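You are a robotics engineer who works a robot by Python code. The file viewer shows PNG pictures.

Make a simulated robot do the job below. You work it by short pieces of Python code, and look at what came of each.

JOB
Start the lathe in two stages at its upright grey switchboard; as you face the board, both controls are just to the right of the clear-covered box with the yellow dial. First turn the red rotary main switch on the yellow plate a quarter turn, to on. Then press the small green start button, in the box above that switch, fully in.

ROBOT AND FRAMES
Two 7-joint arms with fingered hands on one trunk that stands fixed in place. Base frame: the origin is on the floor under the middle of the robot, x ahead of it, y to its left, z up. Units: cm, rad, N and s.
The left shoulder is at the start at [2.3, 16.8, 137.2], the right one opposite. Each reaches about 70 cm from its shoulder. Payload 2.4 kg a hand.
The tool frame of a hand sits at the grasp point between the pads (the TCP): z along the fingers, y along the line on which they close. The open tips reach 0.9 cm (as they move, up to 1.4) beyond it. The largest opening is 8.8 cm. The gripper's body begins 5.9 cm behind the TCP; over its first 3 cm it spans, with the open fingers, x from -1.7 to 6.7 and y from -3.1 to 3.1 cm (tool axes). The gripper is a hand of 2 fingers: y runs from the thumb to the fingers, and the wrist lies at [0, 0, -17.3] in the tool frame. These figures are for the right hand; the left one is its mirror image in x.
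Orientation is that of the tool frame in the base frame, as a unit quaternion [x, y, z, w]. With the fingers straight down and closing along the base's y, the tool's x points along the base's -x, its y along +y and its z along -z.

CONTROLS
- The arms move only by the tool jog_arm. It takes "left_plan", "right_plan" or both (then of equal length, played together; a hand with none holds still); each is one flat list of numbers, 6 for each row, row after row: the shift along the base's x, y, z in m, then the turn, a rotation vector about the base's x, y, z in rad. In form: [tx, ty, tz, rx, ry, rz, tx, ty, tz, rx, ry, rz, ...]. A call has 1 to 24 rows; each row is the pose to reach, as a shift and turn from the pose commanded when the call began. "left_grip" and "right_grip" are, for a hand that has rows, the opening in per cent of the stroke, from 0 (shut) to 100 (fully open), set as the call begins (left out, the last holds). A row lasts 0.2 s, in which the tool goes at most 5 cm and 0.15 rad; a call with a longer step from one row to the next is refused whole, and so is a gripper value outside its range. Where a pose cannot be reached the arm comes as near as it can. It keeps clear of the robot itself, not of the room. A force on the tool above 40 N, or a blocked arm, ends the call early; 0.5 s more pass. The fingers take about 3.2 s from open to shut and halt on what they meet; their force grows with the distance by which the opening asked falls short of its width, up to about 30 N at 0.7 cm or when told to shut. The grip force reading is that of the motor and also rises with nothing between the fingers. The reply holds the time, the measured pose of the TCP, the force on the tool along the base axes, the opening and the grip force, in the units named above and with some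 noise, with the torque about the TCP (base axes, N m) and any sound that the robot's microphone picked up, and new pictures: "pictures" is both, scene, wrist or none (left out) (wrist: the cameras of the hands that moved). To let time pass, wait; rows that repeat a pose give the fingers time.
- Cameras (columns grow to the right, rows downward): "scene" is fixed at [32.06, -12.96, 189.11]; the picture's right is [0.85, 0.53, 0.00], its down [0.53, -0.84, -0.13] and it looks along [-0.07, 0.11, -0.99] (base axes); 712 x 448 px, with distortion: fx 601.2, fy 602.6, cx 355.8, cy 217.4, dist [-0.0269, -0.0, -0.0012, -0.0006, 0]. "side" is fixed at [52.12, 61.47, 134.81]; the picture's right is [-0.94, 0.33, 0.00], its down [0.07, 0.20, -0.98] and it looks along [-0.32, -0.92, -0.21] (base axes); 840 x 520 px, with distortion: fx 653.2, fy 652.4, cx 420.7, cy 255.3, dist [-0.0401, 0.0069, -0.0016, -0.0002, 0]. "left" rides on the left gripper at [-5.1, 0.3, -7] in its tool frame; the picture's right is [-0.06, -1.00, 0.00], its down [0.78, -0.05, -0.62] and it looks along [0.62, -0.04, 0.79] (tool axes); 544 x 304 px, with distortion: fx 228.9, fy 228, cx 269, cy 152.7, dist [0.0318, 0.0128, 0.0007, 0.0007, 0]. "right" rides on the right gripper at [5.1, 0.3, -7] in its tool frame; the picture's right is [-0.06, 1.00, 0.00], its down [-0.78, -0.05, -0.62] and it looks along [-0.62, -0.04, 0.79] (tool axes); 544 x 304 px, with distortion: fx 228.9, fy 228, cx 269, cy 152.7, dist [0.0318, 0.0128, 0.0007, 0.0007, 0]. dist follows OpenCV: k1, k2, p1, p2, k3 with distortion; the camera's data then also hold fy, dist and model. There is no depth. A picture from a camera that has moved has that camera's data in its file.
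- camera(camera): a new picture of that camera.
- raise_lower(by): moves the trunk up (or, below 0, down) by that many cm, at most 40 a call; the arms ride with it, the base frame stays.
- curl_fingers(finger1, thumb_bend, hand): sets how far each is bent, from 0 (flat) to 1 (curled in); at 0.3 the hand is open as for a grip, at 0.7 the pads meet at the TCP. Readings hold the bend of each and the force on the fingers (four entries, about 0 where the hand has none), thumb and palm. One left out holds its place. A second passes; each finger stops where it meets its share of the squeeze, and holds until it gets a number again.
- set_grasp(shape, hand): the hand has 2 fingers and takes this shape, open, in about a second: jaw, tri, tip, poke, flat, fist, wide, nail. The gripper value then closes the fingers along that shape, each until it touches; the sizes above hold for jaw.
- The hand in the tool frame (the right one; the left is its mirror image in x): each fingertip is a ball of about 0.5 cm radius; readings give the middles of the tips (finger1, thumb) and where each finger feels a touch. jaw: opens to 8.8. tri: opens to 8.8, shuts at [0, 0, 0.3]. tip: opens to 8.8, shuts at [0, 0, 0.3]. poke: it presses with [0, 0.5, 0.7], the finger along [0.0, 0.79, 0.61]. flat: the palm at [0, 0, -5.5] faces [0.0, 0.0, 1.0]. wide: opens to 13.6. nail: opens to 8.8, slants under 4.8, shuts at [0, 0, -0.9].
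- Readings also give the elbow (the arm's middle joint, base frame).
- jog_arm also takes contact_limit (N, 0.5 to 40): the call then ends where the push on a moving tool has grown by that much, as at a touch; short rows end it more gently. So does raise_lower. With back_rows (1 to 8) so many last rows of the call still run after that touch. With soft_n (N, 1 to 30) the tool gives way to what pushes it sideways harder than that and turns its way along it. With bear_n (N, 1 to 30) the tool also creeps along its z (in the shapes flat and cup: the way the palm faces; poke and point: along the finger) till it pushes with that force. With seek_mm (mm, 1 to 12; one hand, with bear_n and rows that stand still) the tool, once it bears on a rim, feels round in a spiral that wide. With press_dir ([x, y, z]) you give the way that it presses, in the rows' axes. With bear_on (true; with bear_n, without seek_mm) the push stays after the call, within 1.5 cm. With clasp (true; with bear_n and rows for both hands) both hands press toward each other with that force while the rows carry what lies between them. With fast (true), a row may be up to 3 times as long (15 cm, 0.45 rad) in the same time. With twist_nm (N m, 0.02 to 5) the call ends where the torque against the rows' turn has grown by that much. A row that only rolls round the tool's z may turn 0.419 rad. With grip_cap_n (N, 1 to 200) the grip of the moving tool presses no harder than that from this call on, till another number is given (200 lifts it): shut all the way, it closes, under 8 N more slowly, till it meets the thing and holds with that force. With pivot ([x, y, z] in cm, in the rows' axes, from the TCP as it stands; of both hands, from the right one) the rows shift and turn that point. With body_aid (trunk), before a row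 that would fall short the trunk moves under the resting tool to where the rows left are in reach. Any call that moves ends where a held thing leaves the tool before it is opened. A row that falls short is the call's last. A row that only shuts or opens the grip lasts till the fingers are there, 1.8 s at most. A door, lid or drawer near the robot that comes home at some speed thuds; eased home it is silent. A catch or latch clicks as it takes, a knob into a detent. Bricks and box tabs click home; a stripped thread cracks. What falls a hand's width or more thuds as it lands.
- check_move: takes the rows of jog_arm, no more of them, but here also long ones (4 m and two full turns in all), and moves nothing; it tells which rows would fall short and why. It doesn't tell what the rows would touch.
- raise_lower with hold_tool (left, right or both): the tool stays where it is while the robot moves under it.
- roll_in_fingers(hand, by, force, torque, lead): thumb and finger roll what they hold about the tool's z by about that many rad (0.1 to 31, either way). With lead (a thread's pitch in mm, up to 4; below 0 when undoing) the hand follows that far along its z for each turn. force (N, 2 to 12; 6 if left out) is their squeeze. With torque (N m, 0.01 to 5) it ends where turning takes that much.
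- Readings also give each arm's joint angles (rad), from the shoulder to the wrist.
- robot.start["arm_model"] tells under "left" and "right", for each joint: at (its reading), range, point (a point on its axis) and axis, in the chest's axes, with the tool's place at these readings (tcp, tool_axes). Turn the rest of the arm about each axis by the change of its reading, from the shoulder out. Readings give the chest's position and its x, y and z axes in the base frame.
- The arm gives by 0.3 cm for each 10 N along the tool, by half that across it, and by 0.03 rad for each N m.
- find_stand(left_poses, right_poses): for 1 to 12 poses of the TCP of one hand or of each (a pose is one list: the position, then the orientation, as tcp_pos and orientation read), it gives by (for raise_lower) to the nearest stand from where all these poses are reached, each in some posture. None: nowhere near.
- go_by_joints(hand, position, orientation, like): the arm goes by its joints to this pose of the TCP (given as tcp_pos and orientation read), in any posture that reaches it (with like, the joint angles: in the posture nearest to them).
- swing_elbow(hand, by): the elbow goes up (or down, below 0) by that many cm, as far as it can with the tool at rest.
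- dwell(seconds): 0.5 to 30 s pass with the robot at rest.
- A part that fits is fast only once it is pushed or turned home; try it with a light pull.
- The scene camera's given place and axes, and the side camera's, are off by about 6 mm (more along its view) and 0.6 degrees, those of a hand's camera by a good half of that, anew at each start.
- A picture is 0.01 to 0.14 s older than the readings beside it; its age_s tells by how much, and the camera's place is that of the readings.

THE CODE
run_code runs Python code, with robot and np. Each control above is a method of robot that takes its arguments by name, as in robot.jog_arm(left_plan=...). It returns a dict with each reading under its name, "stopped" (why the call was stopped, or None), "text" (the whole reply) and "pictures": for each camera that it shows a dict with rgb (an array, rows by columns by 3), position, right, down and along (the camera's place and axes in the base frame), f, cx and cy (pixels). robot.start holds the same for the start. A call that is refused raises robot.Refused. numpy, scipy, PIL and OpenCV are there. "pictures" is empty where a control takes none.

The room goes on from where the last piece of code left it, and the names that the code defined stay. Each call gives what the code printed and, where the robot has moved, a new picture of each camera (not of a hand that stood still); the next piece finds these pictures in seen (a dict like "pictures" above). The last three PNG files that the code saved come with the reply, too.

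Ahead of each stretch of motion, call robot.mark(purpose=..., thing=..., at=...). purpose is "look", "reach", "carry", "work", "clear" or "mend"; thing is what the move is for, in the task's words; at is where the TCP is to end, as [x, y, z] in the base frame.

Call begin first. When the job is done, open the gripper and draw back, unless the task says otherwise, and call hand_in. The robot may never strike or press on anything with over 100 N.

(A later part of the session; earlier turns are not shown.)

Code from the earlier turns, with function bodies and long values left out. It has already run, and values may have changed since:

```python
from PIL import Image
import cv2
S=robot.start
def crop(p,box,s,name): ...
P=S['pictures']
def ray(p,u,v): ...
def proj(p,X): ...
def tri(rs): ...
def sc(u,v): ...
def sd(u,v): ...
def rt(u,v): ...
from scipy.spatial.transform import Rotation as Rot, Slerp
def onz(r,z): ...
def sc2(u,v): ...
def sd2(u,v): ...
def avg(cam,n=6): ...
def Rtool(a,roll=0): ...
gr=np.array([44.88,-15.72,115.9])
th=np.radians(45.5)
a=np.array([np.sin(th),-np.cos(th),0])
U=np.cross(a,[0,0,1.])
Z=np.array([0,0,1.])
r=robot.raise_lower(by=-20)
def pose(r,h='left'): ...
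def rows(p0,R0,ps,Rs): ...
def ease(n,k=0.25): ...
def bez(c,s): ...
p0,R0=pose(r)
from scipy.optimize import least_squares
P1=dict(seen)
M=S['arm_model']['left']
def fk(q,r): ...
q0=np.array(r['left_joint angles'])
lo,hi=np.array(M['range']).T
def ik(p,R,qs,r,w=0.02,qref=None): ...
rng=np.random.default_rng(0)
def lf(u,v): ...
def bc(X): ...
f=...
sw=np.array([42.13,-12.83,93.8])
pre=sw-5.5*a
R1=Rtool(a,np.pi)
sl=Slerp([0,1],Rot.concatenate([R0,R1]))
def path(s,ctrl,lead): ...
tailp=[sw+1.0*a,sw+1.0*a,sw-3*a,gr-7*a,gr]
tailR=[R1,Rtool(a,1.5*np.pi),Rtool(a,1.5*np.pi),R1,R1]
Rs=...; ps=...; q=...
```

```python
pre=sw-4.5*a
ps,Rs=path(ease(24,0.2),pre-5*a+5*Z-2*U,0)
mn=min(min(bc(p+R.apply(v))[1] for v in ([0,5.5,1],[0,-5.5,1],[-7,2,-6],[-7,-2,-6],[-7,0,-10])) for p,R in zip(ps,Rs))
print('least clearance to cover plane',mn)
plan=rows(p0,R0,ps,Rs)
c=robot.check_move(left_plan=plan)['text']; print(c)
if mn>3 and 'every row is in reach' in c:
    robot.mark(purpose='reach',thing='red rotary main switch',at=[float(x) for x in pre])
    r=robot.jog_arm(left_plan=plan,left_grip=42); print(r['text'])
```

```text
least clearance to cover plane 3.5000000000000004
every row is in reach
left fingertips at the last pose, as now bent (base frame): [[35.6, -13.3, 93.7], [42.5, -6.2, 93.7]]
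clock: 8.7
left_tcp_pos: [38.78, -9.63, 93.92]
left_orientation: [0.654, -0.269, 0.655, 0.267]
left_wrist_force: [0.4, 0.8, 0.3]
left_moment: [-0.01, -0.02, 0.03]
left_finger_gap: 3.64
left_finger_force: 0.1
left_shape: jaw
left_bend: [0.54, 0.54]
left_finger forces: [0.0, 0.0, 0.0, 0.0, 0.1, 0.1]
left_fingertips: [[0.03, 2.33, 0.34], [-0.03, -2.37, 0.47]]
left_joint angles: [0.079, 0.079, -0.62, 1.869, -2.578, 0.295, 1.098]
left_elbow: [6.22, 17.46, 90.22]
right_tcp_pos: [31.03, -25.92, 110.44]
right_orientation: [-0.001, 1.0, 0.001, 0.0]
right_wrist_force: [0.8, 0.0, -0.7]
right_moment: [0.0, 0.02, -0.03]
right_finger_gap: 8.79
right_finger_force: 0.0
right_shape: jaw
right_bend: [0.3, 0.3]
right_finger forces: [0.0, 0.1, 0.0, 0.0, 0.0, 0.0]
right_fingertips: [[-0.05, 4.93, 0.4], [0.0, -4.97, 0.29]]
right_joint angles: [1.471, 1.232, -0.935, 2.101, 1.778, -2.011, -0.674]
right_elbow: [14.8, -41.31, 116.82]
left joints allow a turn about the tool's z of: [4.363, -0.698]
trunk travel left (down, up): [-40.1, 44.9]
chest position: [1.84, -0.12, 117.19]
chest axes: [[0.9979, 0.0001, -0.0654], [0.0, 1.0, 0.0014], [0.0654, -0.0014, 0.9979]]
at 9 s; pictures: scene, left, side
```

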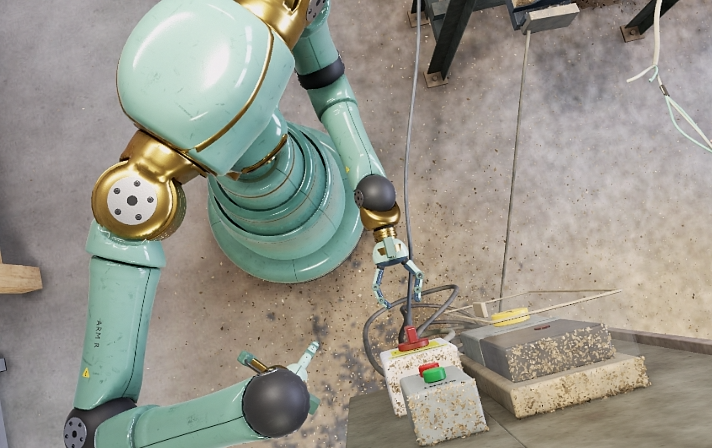

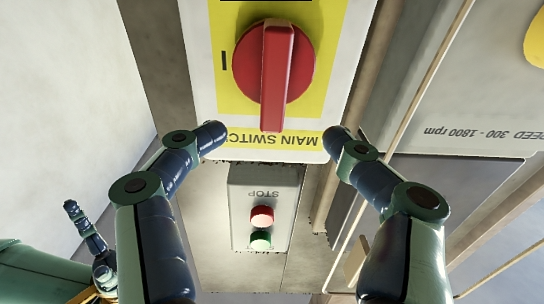

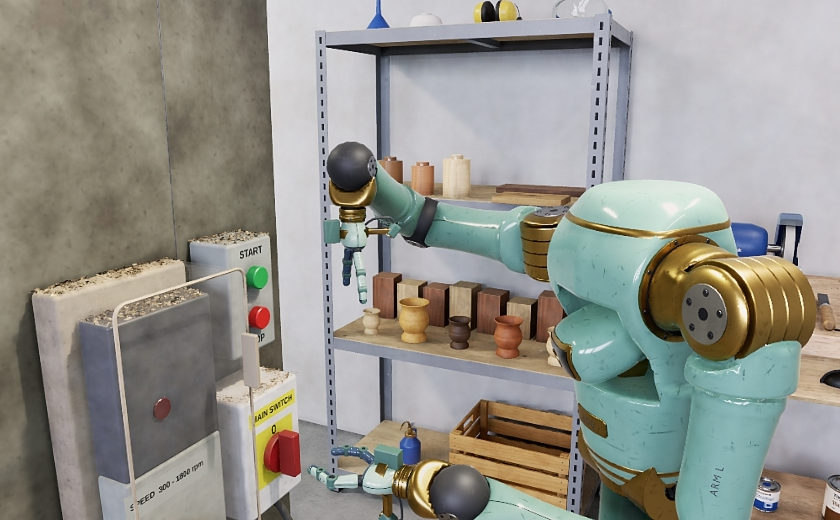

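```python
P2={k:avg(k,4) for k in ('left','side','scene')}
pc,Rc=pre.copy(),R1
pm,Rm=pose(r)
tips=[pm+Rm.apply(t) for t in r['left_fingertips']]
def over(p,box,s,name,X):
    im=Image.fromarray(p['rgb']).crop(box); im=np.array(im.resize((im.width*s,im.height*s),Image.BICUBIC))
    for u,v in proj(p,X):
        c=(int(round((u+.5-box[0])*s)),int(round((v+.5-box[1])*s))); print(name,c)
        cv2.drawMarker(im,c,(0,255,255),cv2.MARKER_CROSS,10,1)
    Image.fromarray(im).save(name)
X=tips+[sw+i*.62*U+j*2.55*Z for i in(-1,1) for j in (-1,1)]+[gr]
over(P2['left'],(180,0,380,270),4,'c1.png',X)
over(P2['side'],(240,400,380,510),8,'c2.png',X)
over(P2['scene'],(365,270,465,390),8,'c3.png',X)
```

```text
c1.png (107, 565)
c1.png (583, 577)
c1.png (421, 178)
c1.png (385, 541)
c1.png (314, 170)
c1.png (304, 536)
c1.png (309, 982)
c2.png (784, 418)
c2.png (606, 563)
c2.png (449, 603)
c2.png (434, 304)
c2.png (496, 565)
c2.png (482, 269)
c2.png (186, -975)
c3.png (199, 281)
c3.png (433, 231)
c3.png (388, 453)
c3.png (414, 467)
c3.png (329, 468)
c3.png (351, 483)
c3.png (560, 816)
at 9 s; pictures: c1.png, c2.png, c3.png
```

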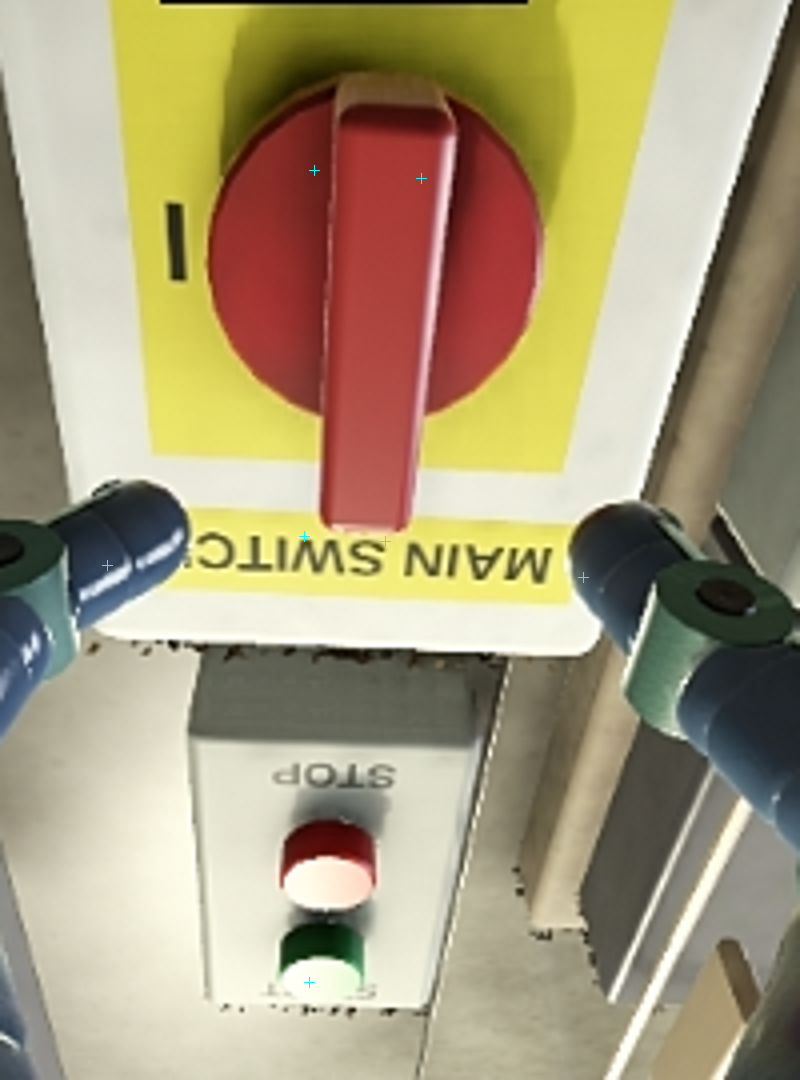

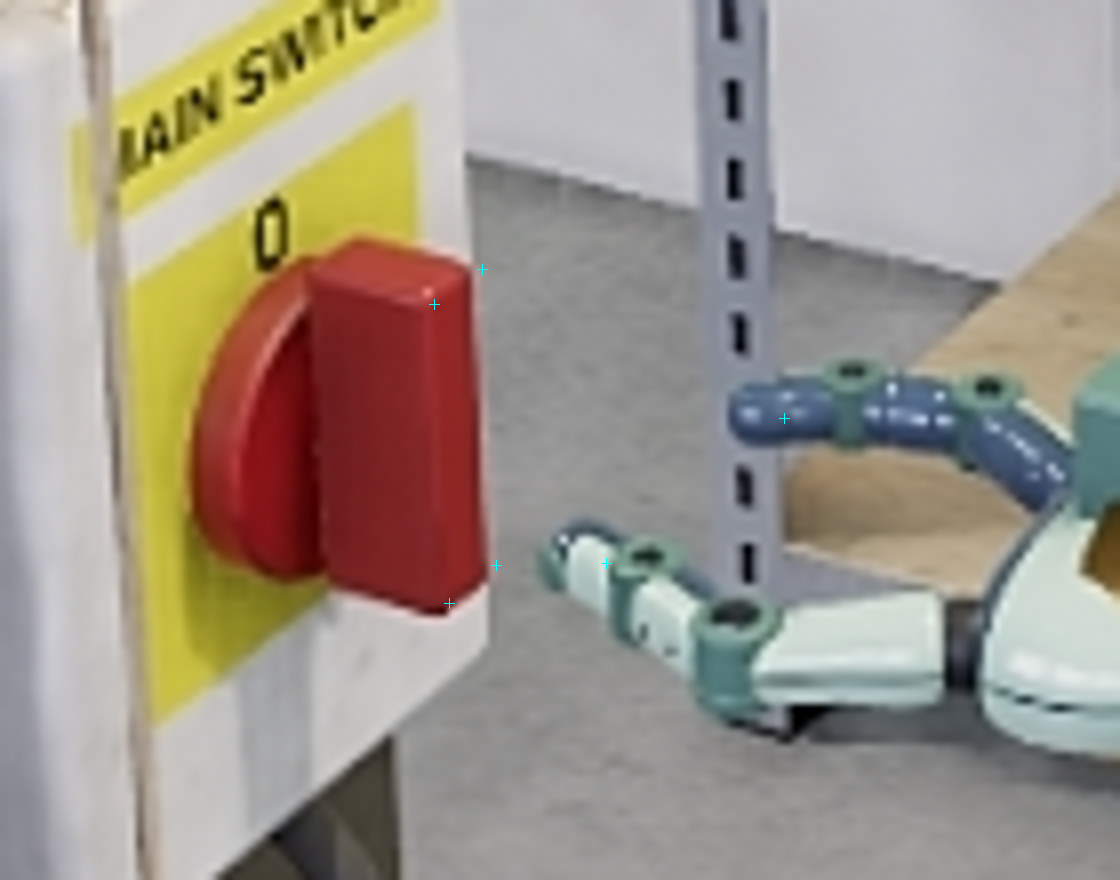

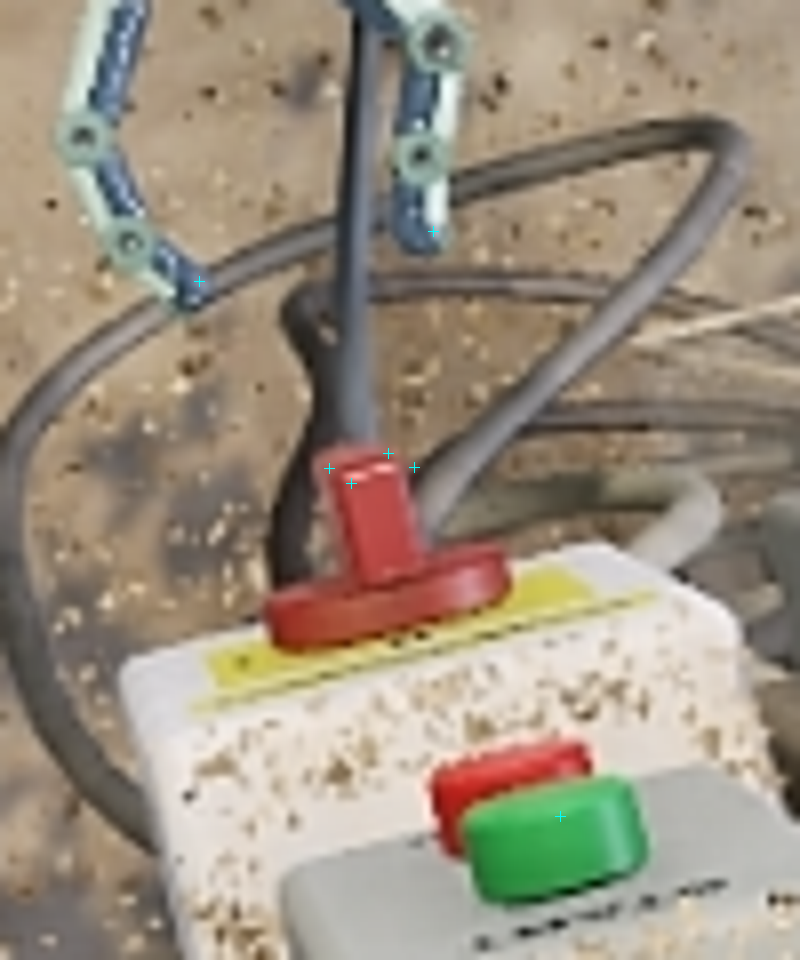

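```python
L=lambda u,v:('left',P2['left'],180+u/4-.5,v/4-.5)
L1=lambda u,v:('left',P1['left'],390+u/7-.5,v/7-.5)
D=lambda u,v:('side',P2['side'],240+u/8-.5,400+v/8-.5)
D0=lambda u,v:('side',P2['side'],180+u/4-.5,220+v/4-.5)
C_=lambda u,v:('scene',P2['scene'],365+u/8-.5,270+v/8-.5)
R_=lambda u,v:('right',P['right'],260+u/5-.5,40+v/5-.5)
obs={'t0':[L(142,527),D(760,412),C_(190,283)],'t1':[L(617,548),D(580,552),C_(421,232)],
'TL':[L(411,533),D(426,294),C_(400,462),L1(305,203)],'TR':[L(319,529),D(472,262),C_(338,476),L1(322,270)],
'BL':[L(458,115),D(443,619),L1(124,150)],'BR':[L(337,108),D(487,582)],
'TiL':[D(312,268),C_(426,570),L1(468,88)],
'yTR':[L(153,455),D(414,100),L1(678,278)],'yTL':[L(564,472),D(128,285)],
'g':[L(321,976),D0(324,229),C_(551,800),R_(488,610)],'r':[L(328,882),D0(332,390),R_(437,494)]}
cams=['left','side','scene','right']
def adj(p,d):
    B=np.stack([p['right'],p['down'],p['along']],1); B2=B@Rot.from_rotvec(d[3:]).as_matrix()
    q=dict(p); q['position']=p['position']+B@d[:3]; q['right'],q['down'],q['along']=B2.T; return q
def model(x):
    c=x[:3];w,h,dp,th_=x[3:7]; a_=np.array([np.sin(th_),-np.cos(th_),0]);U_=np.cross(a_,Z)
    return {'t0':tips[0],'t1':tips[1],'TL':c-w*U_+h*Z,'TR':c+w*U_+h*Z,'BL':c-w*U_-h*Z,'BR':c+w*U_-h*Z,'TiL':c-w*U_+h*Z+dp*a_,
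     'yTR':c+x[7]*U_+x[8]*Z+x[9]*a_,'yTL':c-x[7]*U_+x[8]*Z+x[9]*a_,'g':x[10:13],'r':x[10:13]-x[13]*Z}
def res(x):
    m=model(x);o=[]
    for k,ob in obs.items():
        for cn,p,u,v in ob:
            i=cams.index(cn); o+=list((proj(adj(p,x[14+6*i:20+6*i]),m[k])[0]-[u,v])/(1.2 if cn=='left' else .6))
    for i,cn in enumerate(cams):
        k=.55 if cn in('left','right') else 1
        o+=list(x[14+6*i:20+6*i]/(k*np.array([.4,.4,.7,.007,.007,.007])))
    o.append((x[6]-th)/.01)
    return np.array(o)
x0=np.r_[sw,.65,2.6,2.2,th,3.7,3.7,3.4,gr,5,np.zeros(24)]
so=least_squares(res,x0);x=so.x
sd_=np.sqrt(np.diag(np.linalg.inv(so.jac.T@so.jac)))
print(x[:14],np.degrees(x[6]),'\n',sd_[:14],'\n',x[14:].reshape(4,6),np.sqrt(np.mean(so.fun**2)))
print(bc(x[:3]),bc(x[10:13]),bc(pm))
```

```text
[ 41.92 -12.65  93.61   0.64   2.76   2.12   0.79   3.66   3.5    3.25
  44.83 -15.52 115.87   4.99] 45.4333874869349 
 [0.04 0.04 0.04 0.02 0.03 0.06 0.01 0.05 0.05 0.06 0.08 0.09 0.14 0.09] 
 [[-0.36  0.32  0.    0.    0.    0.  ]
 [ 0.14  0.13 -0.06  0.    0.   -0.  ]
 [ 0.1   0.16 -0.22  0.    0.   -0.  ]
 [ 0.21  0.   -0.21 -0.    0.   -0.  ]] 0.5299147190138228
[ 0.02  0.28 93.61] [  0.02  -3.82 115.87] [ 0.07  4.63 93.92]
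at 9 s; pictures: none, as the robot has not moved
```

```python
cal={cn:x[14+6*i:20+6*i].copy() for i,cn in enumerate(cams)}
sw=x[:3].copy(); gr=x[10:13].copy()
g=sw+0.95*a
robot.mark(purpose='reach',thing='red rotary main switch',at=[float(v) for v in g])
s=ease(6,0.35)
r=robot.jog_arm(left_plan=rows(pm,Rc,[pm+(g-pm)*t for t in s],[Rc]*6),left_grip=30); print(r['stopped'],r['left_tcp_pos'],r['left_wrist_force'],g)
if not r['stopped'] and np.linalg.norm(r['left_wrist_force'])<4:
    r=robot.jog_arm(left_plan=[0]*6,left_grip=0); print(r['text'])
```

```text
None [42.73, -13.15, 93.44] [0.2, -0.1, -0.3] [ 42.59 -13.32  93.61]
clock: 11.8
left_tcp_pos: [42.68, -13.28, 93.45]
left_orientation: [0.654, -0.268, 0.655, 0.267]
left_wrist_force: [2.1, 0.3, 0.0]
left_mean force: [0.69, -0.11, 0.17]
left_moment: [-0.01, 0.04, -0.01]
left_finger_gap: 1.14
left_finger_force: 30.0
left_shape: jaw
left_bend: [0.67, 0.66]
left_finger forces: [26.4, 0.0, 0.0, 0.0, 27.7, 0.0]
left_fingertips: [[-0.01, 1.02, 0.31], [0.02, -0.84, 0.23]]
left_touch: [[0.05, 0.8, 0.26], [-0.01, -0.68, 0.15]]
left_joint angles: [0.22, -0.052, -0.623, 1.632, -2.501, 0.258, 0.993]
left_elbow: [9.9, 13.9, 90.79]
right_tcp_pos: [31.06, -25.92, 110.43]
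right_orientation: [-0.001, 1.0, 0.0, 0.0]
right_wrist_force: [1.8, -0.7, 0.0]
right_mean force: [0.04, -0.05, 0.15]
right_moment: [-0.01, 0.02, 0.02]
right_finger_gap: 8.79
right_finger_force: 0.1
right_shape: jaw
right_bend: [0.3, 0.3]
right_finger forces: [0.0, 0.1, 0.0, 0.1, 0.0, 0.0]
right_fingertips: [[-0.05, 4.93, 0.4], [0.0, -4.97, 0.29]]
right_joint angles: [1.471, 1.234, -0.935, 2.105, 1.78, -2.011, -0.672]
right_elbow: [14.68, -41.62, 117.0]
left joints allow a turn about the tool's z of: [4.363, -0.175]
trunk travel left (down, up): [-40.1, 44.9]
chest position: [2.0, -0.12, 117.28]
chest axes: [[0.9978, 0.0001, -0.0663], [0.0, 1.0, 0.0017], [0.0663, -0.0017, 0.9978]]
at 12 s; pictures: scene, left, side
```

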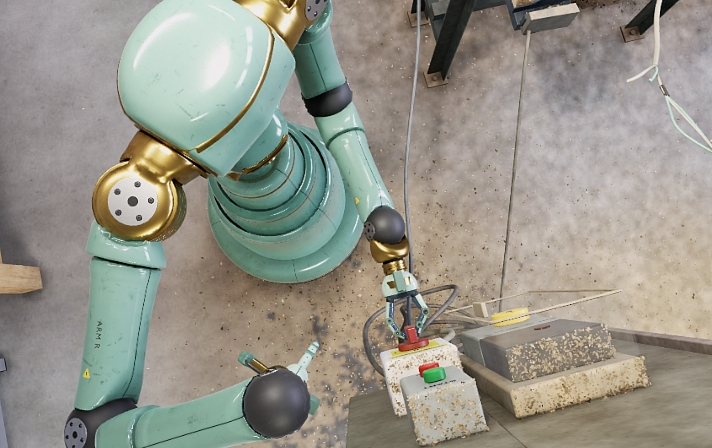

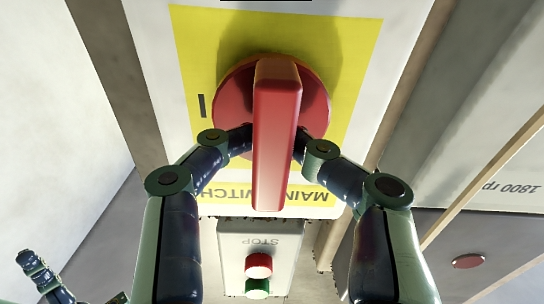

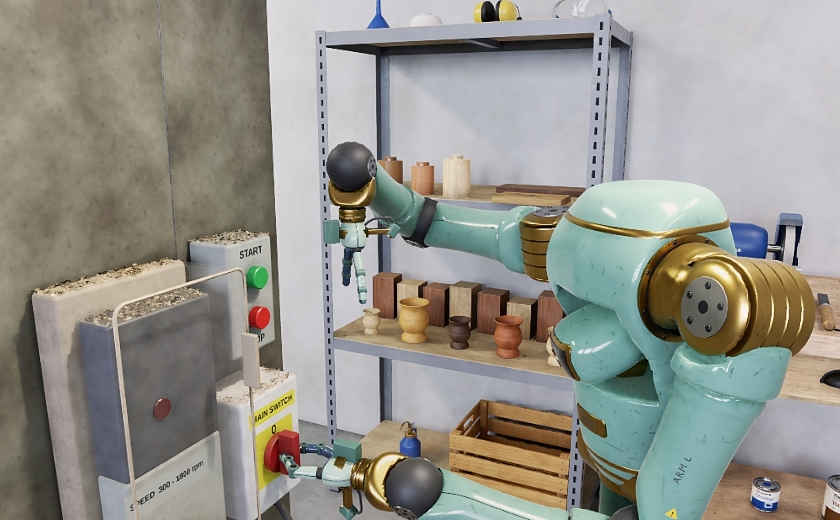

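```python
P3=dict(seen)
robot.mark(purpose='work',thing='red rotary main switch',at=[float(v) for v in g])
s=ease(14,0.25)
plan=[]
for t in s: plan+=[0,0,0]+[float(v) for v in a*np.pi/2*t]
r=robot.jog_arm(left_plan=plan,twist_nm=0.9,pivot=[0,0,0.1]); print(r['text'])
```

```text
clock: 15.0
left_tcp_pos: [42.71, -13.45, 93.49]
left_orientation: [-0.27, 0.653, -0.652, 0.273]
left_wrist_force: [-1.1, -6.3, 0.1]
left_moment: [0.01, 0.04, 0.0]
left_finger_gap: 1.14
left_finger_force: 29.9
left_shape: jaw
left_bend: [0.66, 0.66]
left_finger forces: [27.6, 0.1, 0.0, 0.1, 25.4, 0.1]
left_fingertips: [[-0.01, 1.02, 0.31], [0.02, -0.84, 0.23]]
left_touch: [[0.07, 0.87, 0.33], [0.03, -0.55, 0.16]]
left_joint angles: [0.23, -0.037, -0.644, 1.632, -2.532, 0.246, -0.527]
left_elbow: [10.18, 13.99, 90.91]
right_tcp_pos: [31.06, -25.95, 110.42]
right_orientation: [-0.001, 1.0, 0.001, 0.0]
right_wrist_force: [-0.2, 0.7, 0.3]
right_moment: [0.0, -0.01, 0.02]
right_finger_gap: 8.79
right_finger_force: 0.1
right_shape: jaw
right_bend: [0.3, 0.3]
right_finger forces: [0.1, 0.0, 0.1, 0.1, 0.0, 0.0]
right_fingertips: [[-0.05, 4.93, 0.4], [0.0, -4.97, 0.29]]
right_joint angles: [1.471, 1.229, -0.937, 2.103, 1.777, -2.011, -0.668]
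right_elbow: [14.7, -41.39, 117.01]
left joints allow a turn about the tool's z of: [2.793, -0.349]
trunk travel left (down, up): [-40.1, 44.9]
chest position: [1.91, -0.25, 117.23]
chest axes: [[0.9979, 0.0, -0.0654], [0.0002, 1.0, 0.0027], [0.0654, -0.0028, 0.9979]]
heard: click
at 15 s; pictures: scene, left, side
```

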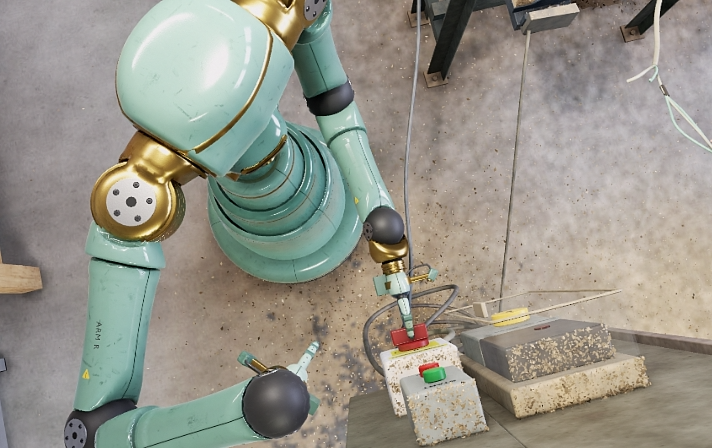

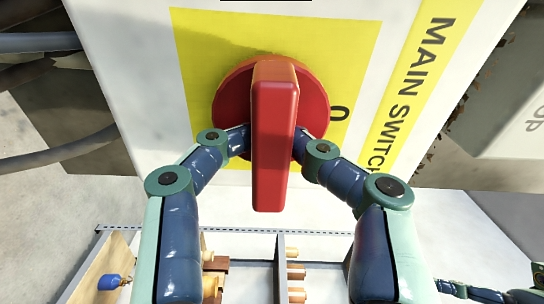

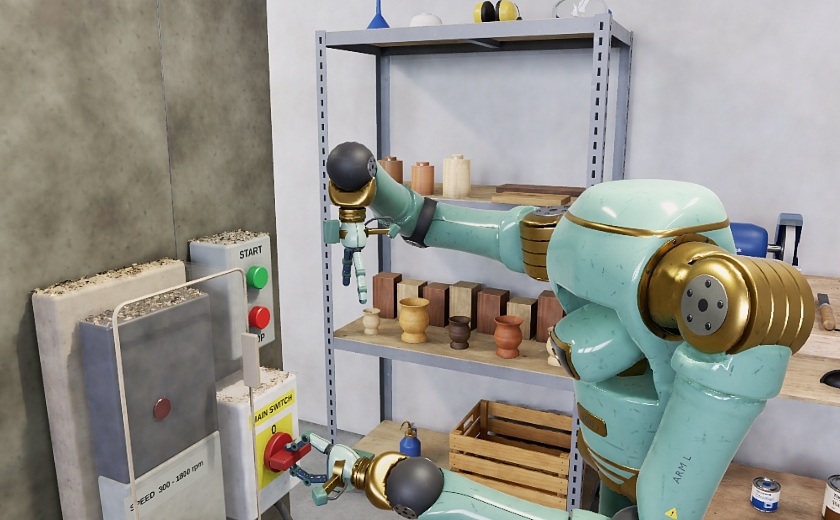

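```python
pm,Rm=pose(r)
back=pm-3.5*a
robot.mark(purpose='clear',thing='red rotary main switch',at=[float(v) for v in back])
plan=[]
for t in [0,0,0]+list(ease(4,0.4)): plan+=[float(v) for v in -a*0.035*t]+[0,0,0]
r=robot.jog_arm(left_plan=plan,left_grip=32); print(r['text'])
pm,Rm=pose(r); Rc=Rtool(a,1.5*np.pi)
pre2=gr-3.0*a
s=ease(15,0.25)
ps=[bez([pm,pm-1.5*a+6*Z,pre2-4*a-1*Z,pre2],t) for t in s]; Rs=[Rtool(a,np.pi*(1.5-.5*t)) for t in s]
q=np.array(r['left_joint angles'])
for p,R in zip(ps,Rs):
    q,e=ik(p,R,q,r,0.4); print(bc(p),q,round(e,2))
plan2=rows(pm,Rc,ps,Rs)
print(robot.check_move(left_plan=rows(pm,Rc,ps+[gr+.5*a],Rs+[Rs[-1]]))['text'])
```

```text
clock: 18.9
left_tcp_pos: [40.28, -10.75, 93.37]
left_orientation: [-0.275, 0.652, -0.651, 0.274]
left_wrist_force: [-0.4, 0.6, 0.0]
left_moment: [0.01, -0.02, 0.01]
left_finger_gap: 2.83
left_finger_force: 0.0
left_shape: jaw
left_bend: [0.57, 0.57]
left_finger forces: [0.0, 0.0, 0.1, 0.1, 0.0, 0.0]
left_fingertips: [[-0.03, 1.91, 0.27], [-0.09, -1.91, 0.22]]
left_joint angles: [0.124, 0.031, -0.62, 1.778, -2.536, 0.274, -0.525]
left_elbow: [7.42, 16.02, 90.12]
right_tcp_pos: [31.03, -25.92, 110.44]
right_orientation: [-0.001, 1.0, 0.001, 0.0]
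right_wrist_force: [1.1, 0.4, -0.3]
right_moment: [0.02, 0.03, 0.02]
right_finger_gap: 8.79
right_finger_force: 0.1
right_shape: jaw
right_bend: [0.3, 0.3]
right_finger forces: [0.0, 0.0, 0.0, 0.1, 0.0, 0.1]
right_fingertips: [[-0.05, 4.93, 0.4], [0.0, -4.97, 0.29]]
right_joint angles: [1.468, 1.234, -0.937, 2.103, 1.777, -2.009, -0.675]
right_elbow: [14.66, -41.59, 116.85]
left joints allow a turn about the tool's z of: [2.793, -0.698]
trunk travel left (down, up): [-40.1, 44.9]
chest position: [1.83, -0.25, 117.3]
chest axes: [[0.9979, 0.0001, -0.0653], [0.0, 1.0, 0.0014], [0.0653, -0.0014, 0.9979]]
[-0.21  2.58 93.73] [ 0.14  0.03 -0.61  1.77 -2.51  0.28 -0.51] 0.0
[-0.21  2.75 94.57] [ 0.12  0.01 -0.58  1.8  -2.51  0.33 -0.47] 0.0
[-0.2   2.94 96.02] [ 0.09 -0.04 -0.54  1.86 -2.51  0.41 -0.41] 0.0
[-0.19  3.1  98.14] [ 0.07 -0.12 -0.48  1.93 -2.54  0.53 -0.31] 0.0
[ -0.17   3.14 100.45] [ 0.06 -0.2  -0.43  1.99 -2.58  0.65 -0.21] 0.0
[ -0.14   3.08 102.86] [ 0.06 -0.3  -0.4   2.05 -2.62  0.76 -0.1 ] 0.0
[ -0.12   2.9  105.3 ] [ 0.07 -0.39 -0.37  2.09 -2.67  0.87  0.02] 0.0
[ -0.09   2.61 107.67] [ 0.14 -0.4  -0.39  2.12 -2.75  0.93  0.25] 0.01
[ -0.06   2.2  109.9 ] [ 0.21 -0.4  -0.41  2.13 -2.81  0.98  0.48] 0.01
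[ -0.04   1.67 111.89] [ 0.29 -0.4  -0.42  2.12 -2.85  1.02  0.69] 0.0
[ -0.02   1.03 113.58] [ 0.37 -0.4  -0.43  2.1  -2.86  1.05  0.88] 0.21
[ -0.01   0.27 114.87] [ 0.43 -0.4  -0.42  2.07 -2.86  1.07  1.05] 0.43
[  0.    -0.39 115.53] [ 0.48 -0.39 -0.43  2.04 -2.86  1.06  1.18] 0.54
[  0.    -0.86 115.8 ] [ 0.51 -0.37 -0.44  2.02 -2.86  1.05  1.29] 0.58
[  0.    -1.09 115.87] [ 0.53 -0.36 -0.45  2.01 -2.86  1.04  1.34] 0.6
left hand would fall short: row 6, 9, 10, 11, 12, 13, 14, 15, 16 (row 6: the arm would meet the robot's body; short by 0.8 cm and 0.035 rad; another posture of the arm reaches the last pose; with body_aid the robot looks for a place from which the rows are in reach)
left fingertips at the last pose, as now bent (base frame): [[44.0, -17.4, 116.0], [46.7, -14.7, 116.0]]
at 19 s; pictures: scene, left, side
```

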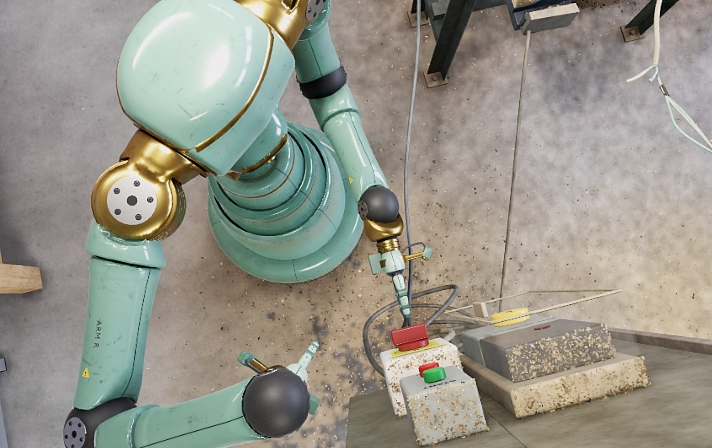

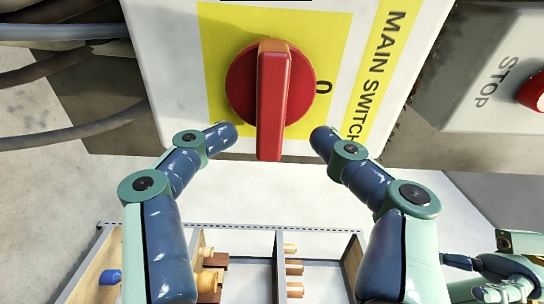

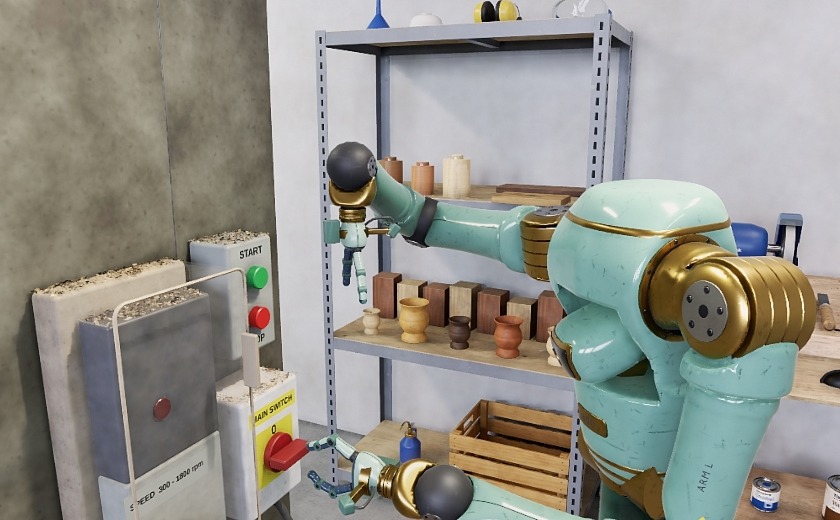

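```python
robot.mark(purpose='reach',thing='green start button',at=[float(v) for v in pre2])
r=robot.raise_lower(by=float(round(gr[2]-pm[2],1))); print(r['text'])
pm,Rm=pose(r); print(bc(pm),bc(gr))
for roll in (1.5,1.25,1.0):
    print(roll,robot.check_move(left_plan=rows(pm,Rc,[pre2,gr+.5*a,gr-10*a],[Rtool(a,roll*np.pi)]*3))['text'])
```

```text
clock: 22.2
left_tcp_pos: [40.13, -10.7, 116.05]
left_orientation: [-0.275, 0.652, -0.651, 0.274]
left_wrist_force: [0.0, 0.8, -0.7]
left_moment: [-0.01, 0.0, 0.01]
left_finger_gap: 2.83
left_finger_force: 0.0
left_shape: jaw
left_bend: [0.57, 0.57]
left_finger forces: [0.1, 0.1, 0.1, 0.1, 0.0, 0.1]
left_fingertips: [[-0.03, 1.91, 0.27], [-0.09, -1.91, 0.22]]
left_joint angles: [0.052, -0.068, -0.51, 1.73, -2.29, 0.351, -0.859]
left_elbow: [5.84, 13.37, 113.03]
right_tcp_pos: [31.02, -25.98, 132.91]
right_orientation: [-0.001, 1.0, 0.0, 0.0]
right_wrist_force: [0.4, 0.0, 0.2]
right_moment: [0.0, 0.02, 0.01]
right_finger_gap: 8.79
right_finger_force: 0.1
right_shape: jaw
right_bend: [0.3, 0.3]
right_finger forces: [0.0, 0.1, 0.0, 0.0, 0.0, 0.0]
right_fingertips: [[-0.05, 4.93, 0.4], [0.0, -4.97, 0.29]]
right_joint angles: [1.419, 1.196, -0.958, 2.049, 1.74, -2.009, -0.7]
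right_elbow: [14.41, -41.05, 139.12]
trunk travel left (down, up): [-62.6, 22.4]
chest position: [0.52, -0.11, 139.81]
chest axes: [[0.9999, 0.0, -0.0102], [0.0, 1.0, 0.0016], [0.0102, -0.0016, 0.9999]]
[ -0.14   2.64 116.05] [  0.    -4.09 115.87]
1.5 every row is in reach
left fingertips at the last pose, as now bent (base frame): [[38.0, -8.8, 113.9], [38.0, -8.8, 117.7]]
1.25 every row is in reach
left fingertips at the last pose, as now bent (base frame): [[37.0, -9.7, 114.5], [38.9, -7.8, 117.2]]
1.0 every row is in reach
left fingertips at the last pose, as now bent (base frame): [[36.7, -10.1, 115.8], [39.3, -7.4, 115.8]]
at 22 s; pictures: scene, right, left, side
```

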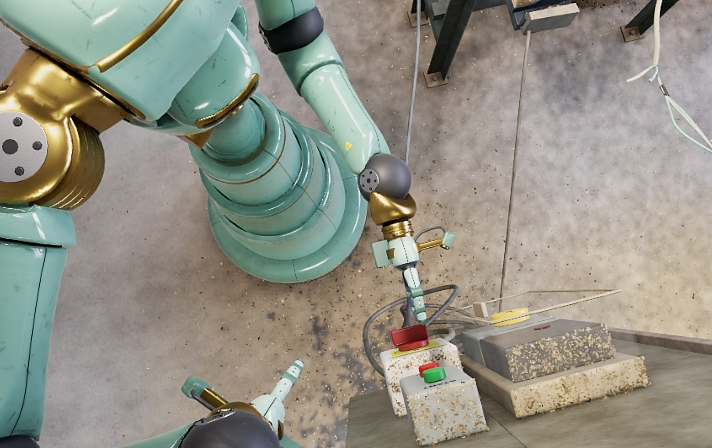

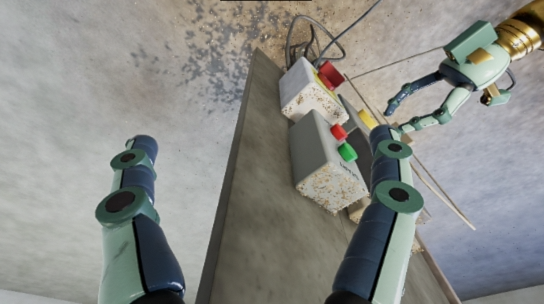

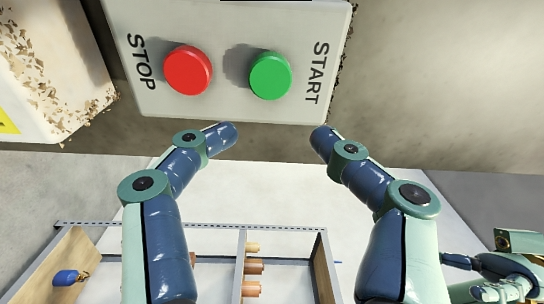

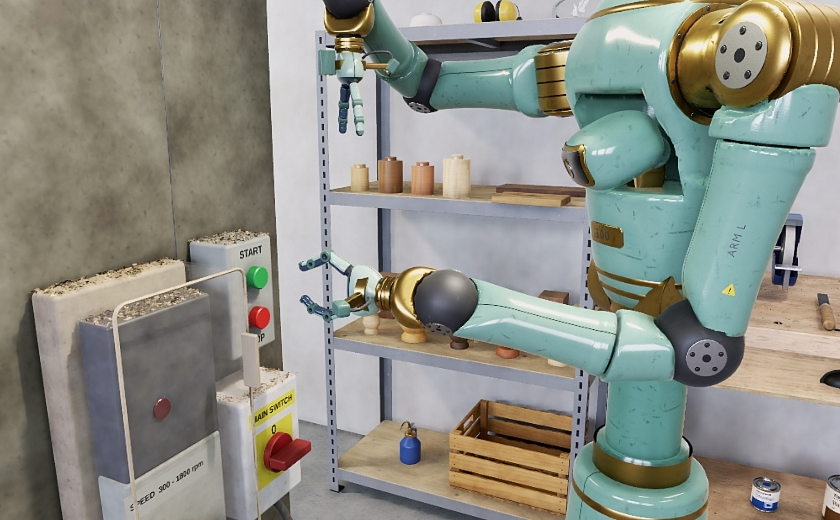

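```python
P4={k:adj(avg(k,4),cal[k]) for k in cams}
p=P4['left']
circ=[gr+1.35*(np.cos(t)*U+np.sin(t)*Z) for t in np.linspace(0,2*np.pi,8,endpoint=False)]
over(p,(220,30,320,120),8,'c1.png',[gr]+circ)
for uv in [(441,247),(450,249),(455,235)]: print('hand cam',bc(onz(ray(P4['scene'],*uv),117))-bc(pm))
print('cover corner',bc([47.35,-7.54,118.87]),'tab',bc([46.75,-5.73,112.31]))
crop(P4['scene'],(405,345,465,400),12,'c2.png')
crop(P4['right'],(315,115,385,175),12,'c3.png')
```

```text
c1.png (427, 391)
c1.png (414, 556)
c1.png (537, 517)
c1.png (603, 402)
c1.png (567, 270)
c1.png (441, 204)
c1.png (306, 253)
c1.png (249, 380)
c1.png (298, 503)
hand cam [-4.2   7.25  0.95]
hand cam [-5.2   6.77  0.95]
hand cam [-6.21  8.27  0.95]
cover corner [ -7.45  -0.29 118.87] tab [ -8.32   1.4  112.31]
at 22 s; pictures: c1.png, c2.png, c3.png
```

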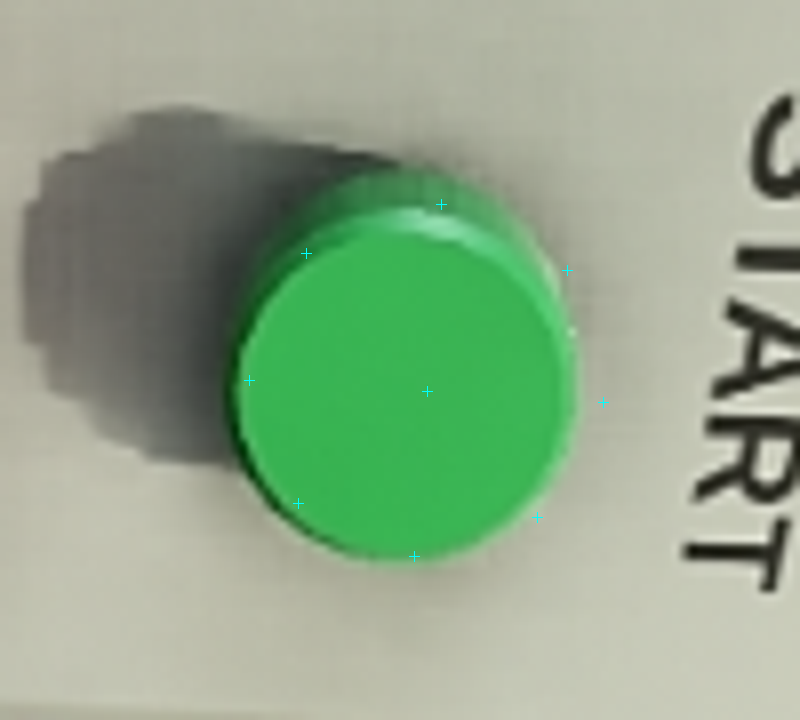

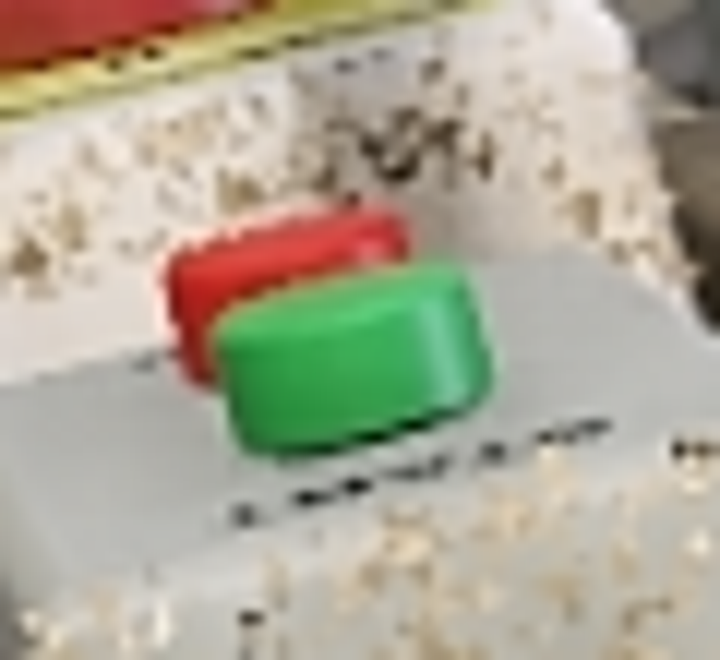

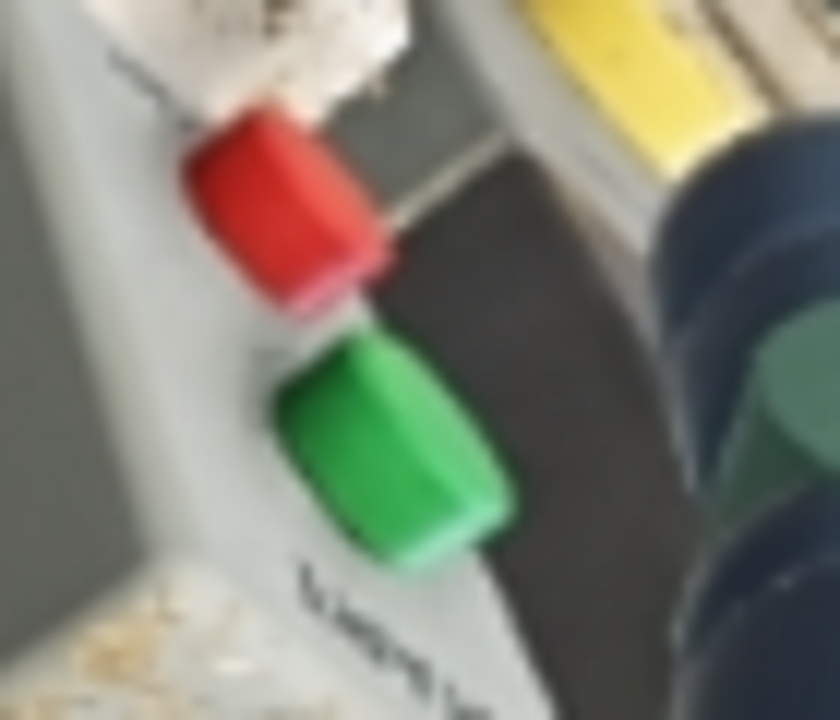

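```python
gr[2]=115.72
pre2=gr-1.5*a
robot.mark(purpose='reach',thing='green start button',at=[float(v) for v in pre2])
s=ease(7,0.35)
r=robot.jog_arm(left_plan=rows(pm,Rc,[pm+(pre2-pm)*t for t in s],[Rc]*7),left_grip=0)
pm,Rm=pose(r); print(r['stopped'],bc(pm)-bc(gr),r['left_wrist_force'],r['left_finger_gap'],r['left_fingertips'])
d=bc(pm)-bc(gr)
if not r['stopped'] and abs(d[0])<.45 and abs(d[2])<.45 and r['left_finger_gap']<.4:
    robot.mark(purpose='work',thing='green start button',at=[float(v) for v in gr-0.1*a])
    plan=[]
    for t in np.r_[0.25,0.5,np.arange(0.65,2.6,0.12)]: plan+=[float(v) for v in a*t/100]+[0,0,0]
    r=robot.jog_arm(left_plan=plan,contact_limit=15); print(r['text'])
    print(bc(pose(r)[0])-bc(gr),np.array(r['left_wrist_force'])@a)
    P5={k:adj(avg(k,4),cal[k]) for k in ('scene','right')}
    crop(P5['scene'],(405,345,465,400),12,'c2.png')
    crop(P5['right'],(315,115,385,175),12,'c3.png')
```

```text
None [-0.06  1.35 -0.02] [0.1, 0.6, -0.1] 0.0 [[0.0, 0.49, 0.26], [0.04, -0.14, 0.3]]
clock: 27.9
left_tcp_pos: [44.6, -15.21, 115.63]
left_orientation: [-0.274, 0.653, -0.652, 0.272]
left_wrist_force: [-11.1, 7.5, 0.3]
left_moment: [0.0, 0.03, -0.03]
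left_finger_gap: 0.0
left_finger_force: 18.3
left_shape: jaw
left_bend: [0.71, 0.7]
left_finger forces: [11.5, 0.0, 0.0, 0.0, 0.0, 0.0]
left_fingertips: [[0.0, 0.32, 0.27], [0.02, -0.37, 0.29]]
left_touch: [[0.11, 0.19, 0.71], -]
left_joint angles: [0.29, -0.14, -0.604, 1.403, -2.269, 0.211, -0.81]
left_elbow: [11.82, 11.54, 114.77]
right_tcp_pos: [30.86, -25.82, 133.09]
right_orientation: [-0.001, 1.0, 0.0, 0.001]
right_wrist_force: [0.8, 0.1, -0.1]
right_moment: [-0.01, 0.03, -0.02]
right_finger_gap: 8.79
right_finger_force: 0.1
right_shape: jaw
right_bend: [0.3, 0.3]
right_finger forces: [0.0, 0.0, 0.0, 0.0, 0.0, 0.0]
right_fingertips: [[-0.05, 4.93, 0.4], [0.0, -4.97, 0.29]]
right_joint angles: [1.419, 1.192, -0.96, 2.04, 1.738, -2.011, -0.705]
right_elbow: [14.24, -41.2, 139.55]
left joints allow a turn about the tool's z of: [2.967, 0.0]
trunk travel left (down, up): [-62.6, 22.4]
chest position: [0.23, 0.09, 139.79]
chest axes: [[1.0, 0.0, -0.0077], [0.0, 1.0, -0.0003], [0.0077, 0.0003, 1.0]]
heard: click
stopped in row 15 (left hand): the force on the tool changed by as much as was asked; the commanded pose now lies on the row's line, as far along as the tool got
[-0.06  0.39 -0.09] -13.173899467860297
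at 33 s; pictures: scene, left, side, c2.png, c3.png
```

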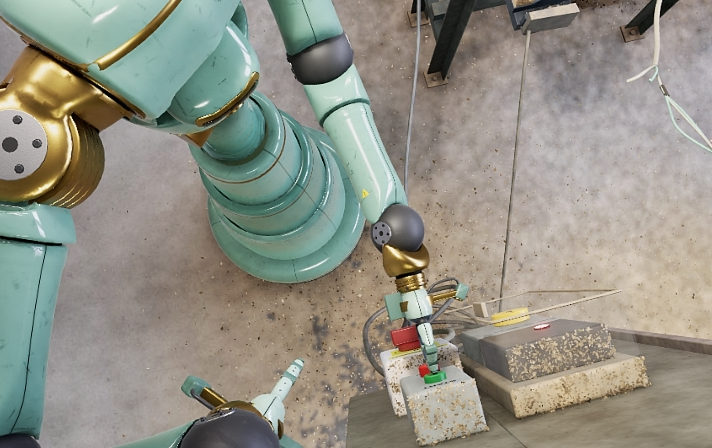

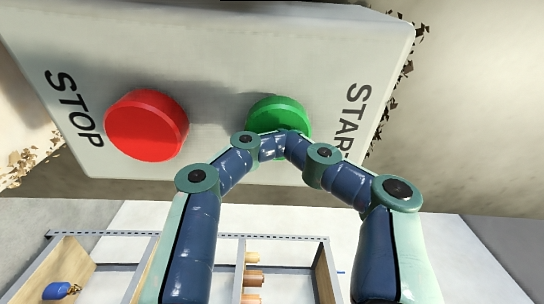

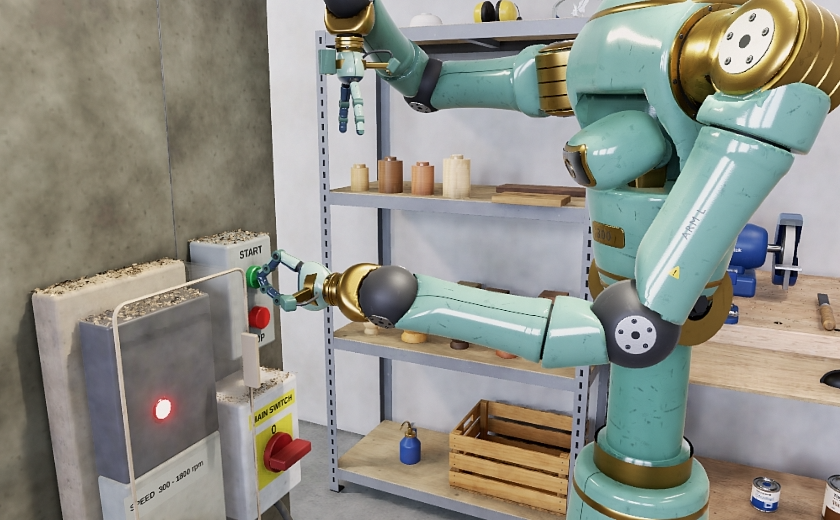

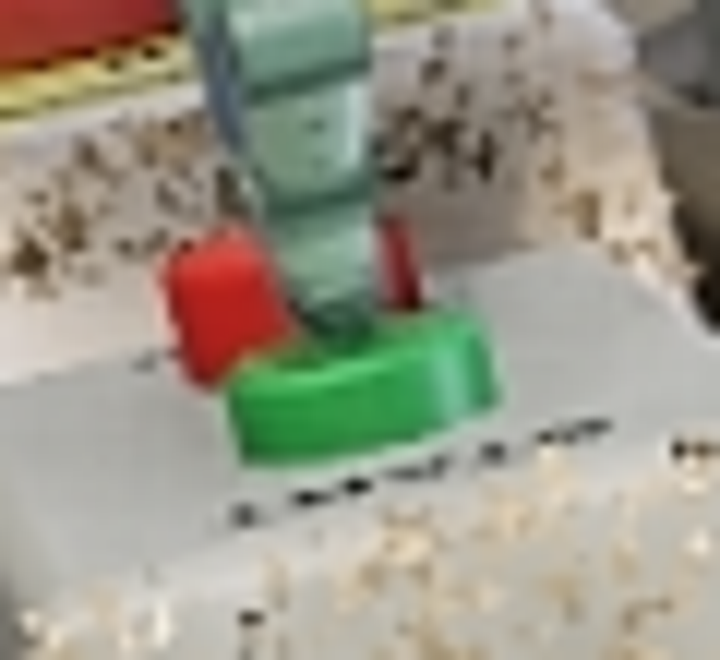

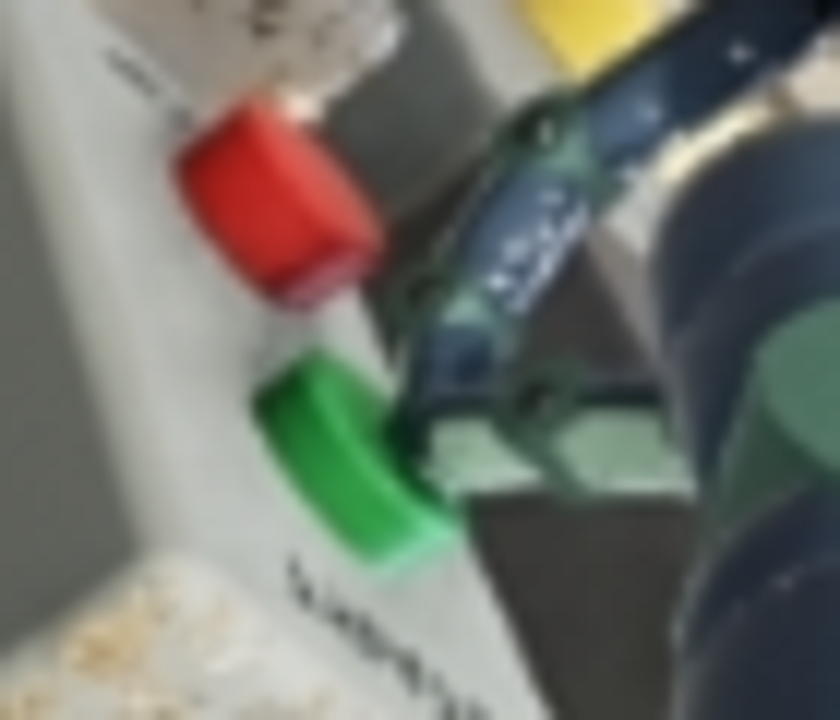

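```python
robot.mark(purpose='work',thing='green start button',at=[float(v) for v in pose(r)[0]+0.2*a])
plan=[]
for t in (0.11,0.22): plan+=[float(v) for v in a*t/100]+[0,0,0]
r=robot.jog_arm(left_plan=plan)
print(r['stopped'],bc(pose(r)[0])-bc(gr),np.array(r['left_wrist_force'])@a,r.get('heard'))
P6=avg('scene',4); crop(P6,(405,345,465,400),12,'c2.png')
for nm,p in (('rest',P4['scene']),('13N',P5['scene']),('now',P6)):
    im=p['rgb'][360:390,439:444].astype(float); gm=(im[...,1]-im[...,0]).mean(1)
    i=np.argmax(gm>45); print(nm,360+i-1+(45-gm[i-1])/(gm[i]-gm[i-1]))
```

```text
None [-0.15  0.04 -0.12] -8.769024341900433 None
rest 366.9010416666667
13N 371.0496894409938
now 371.0328947368421
at 37 s; pictures: scene, side, c2.png
```

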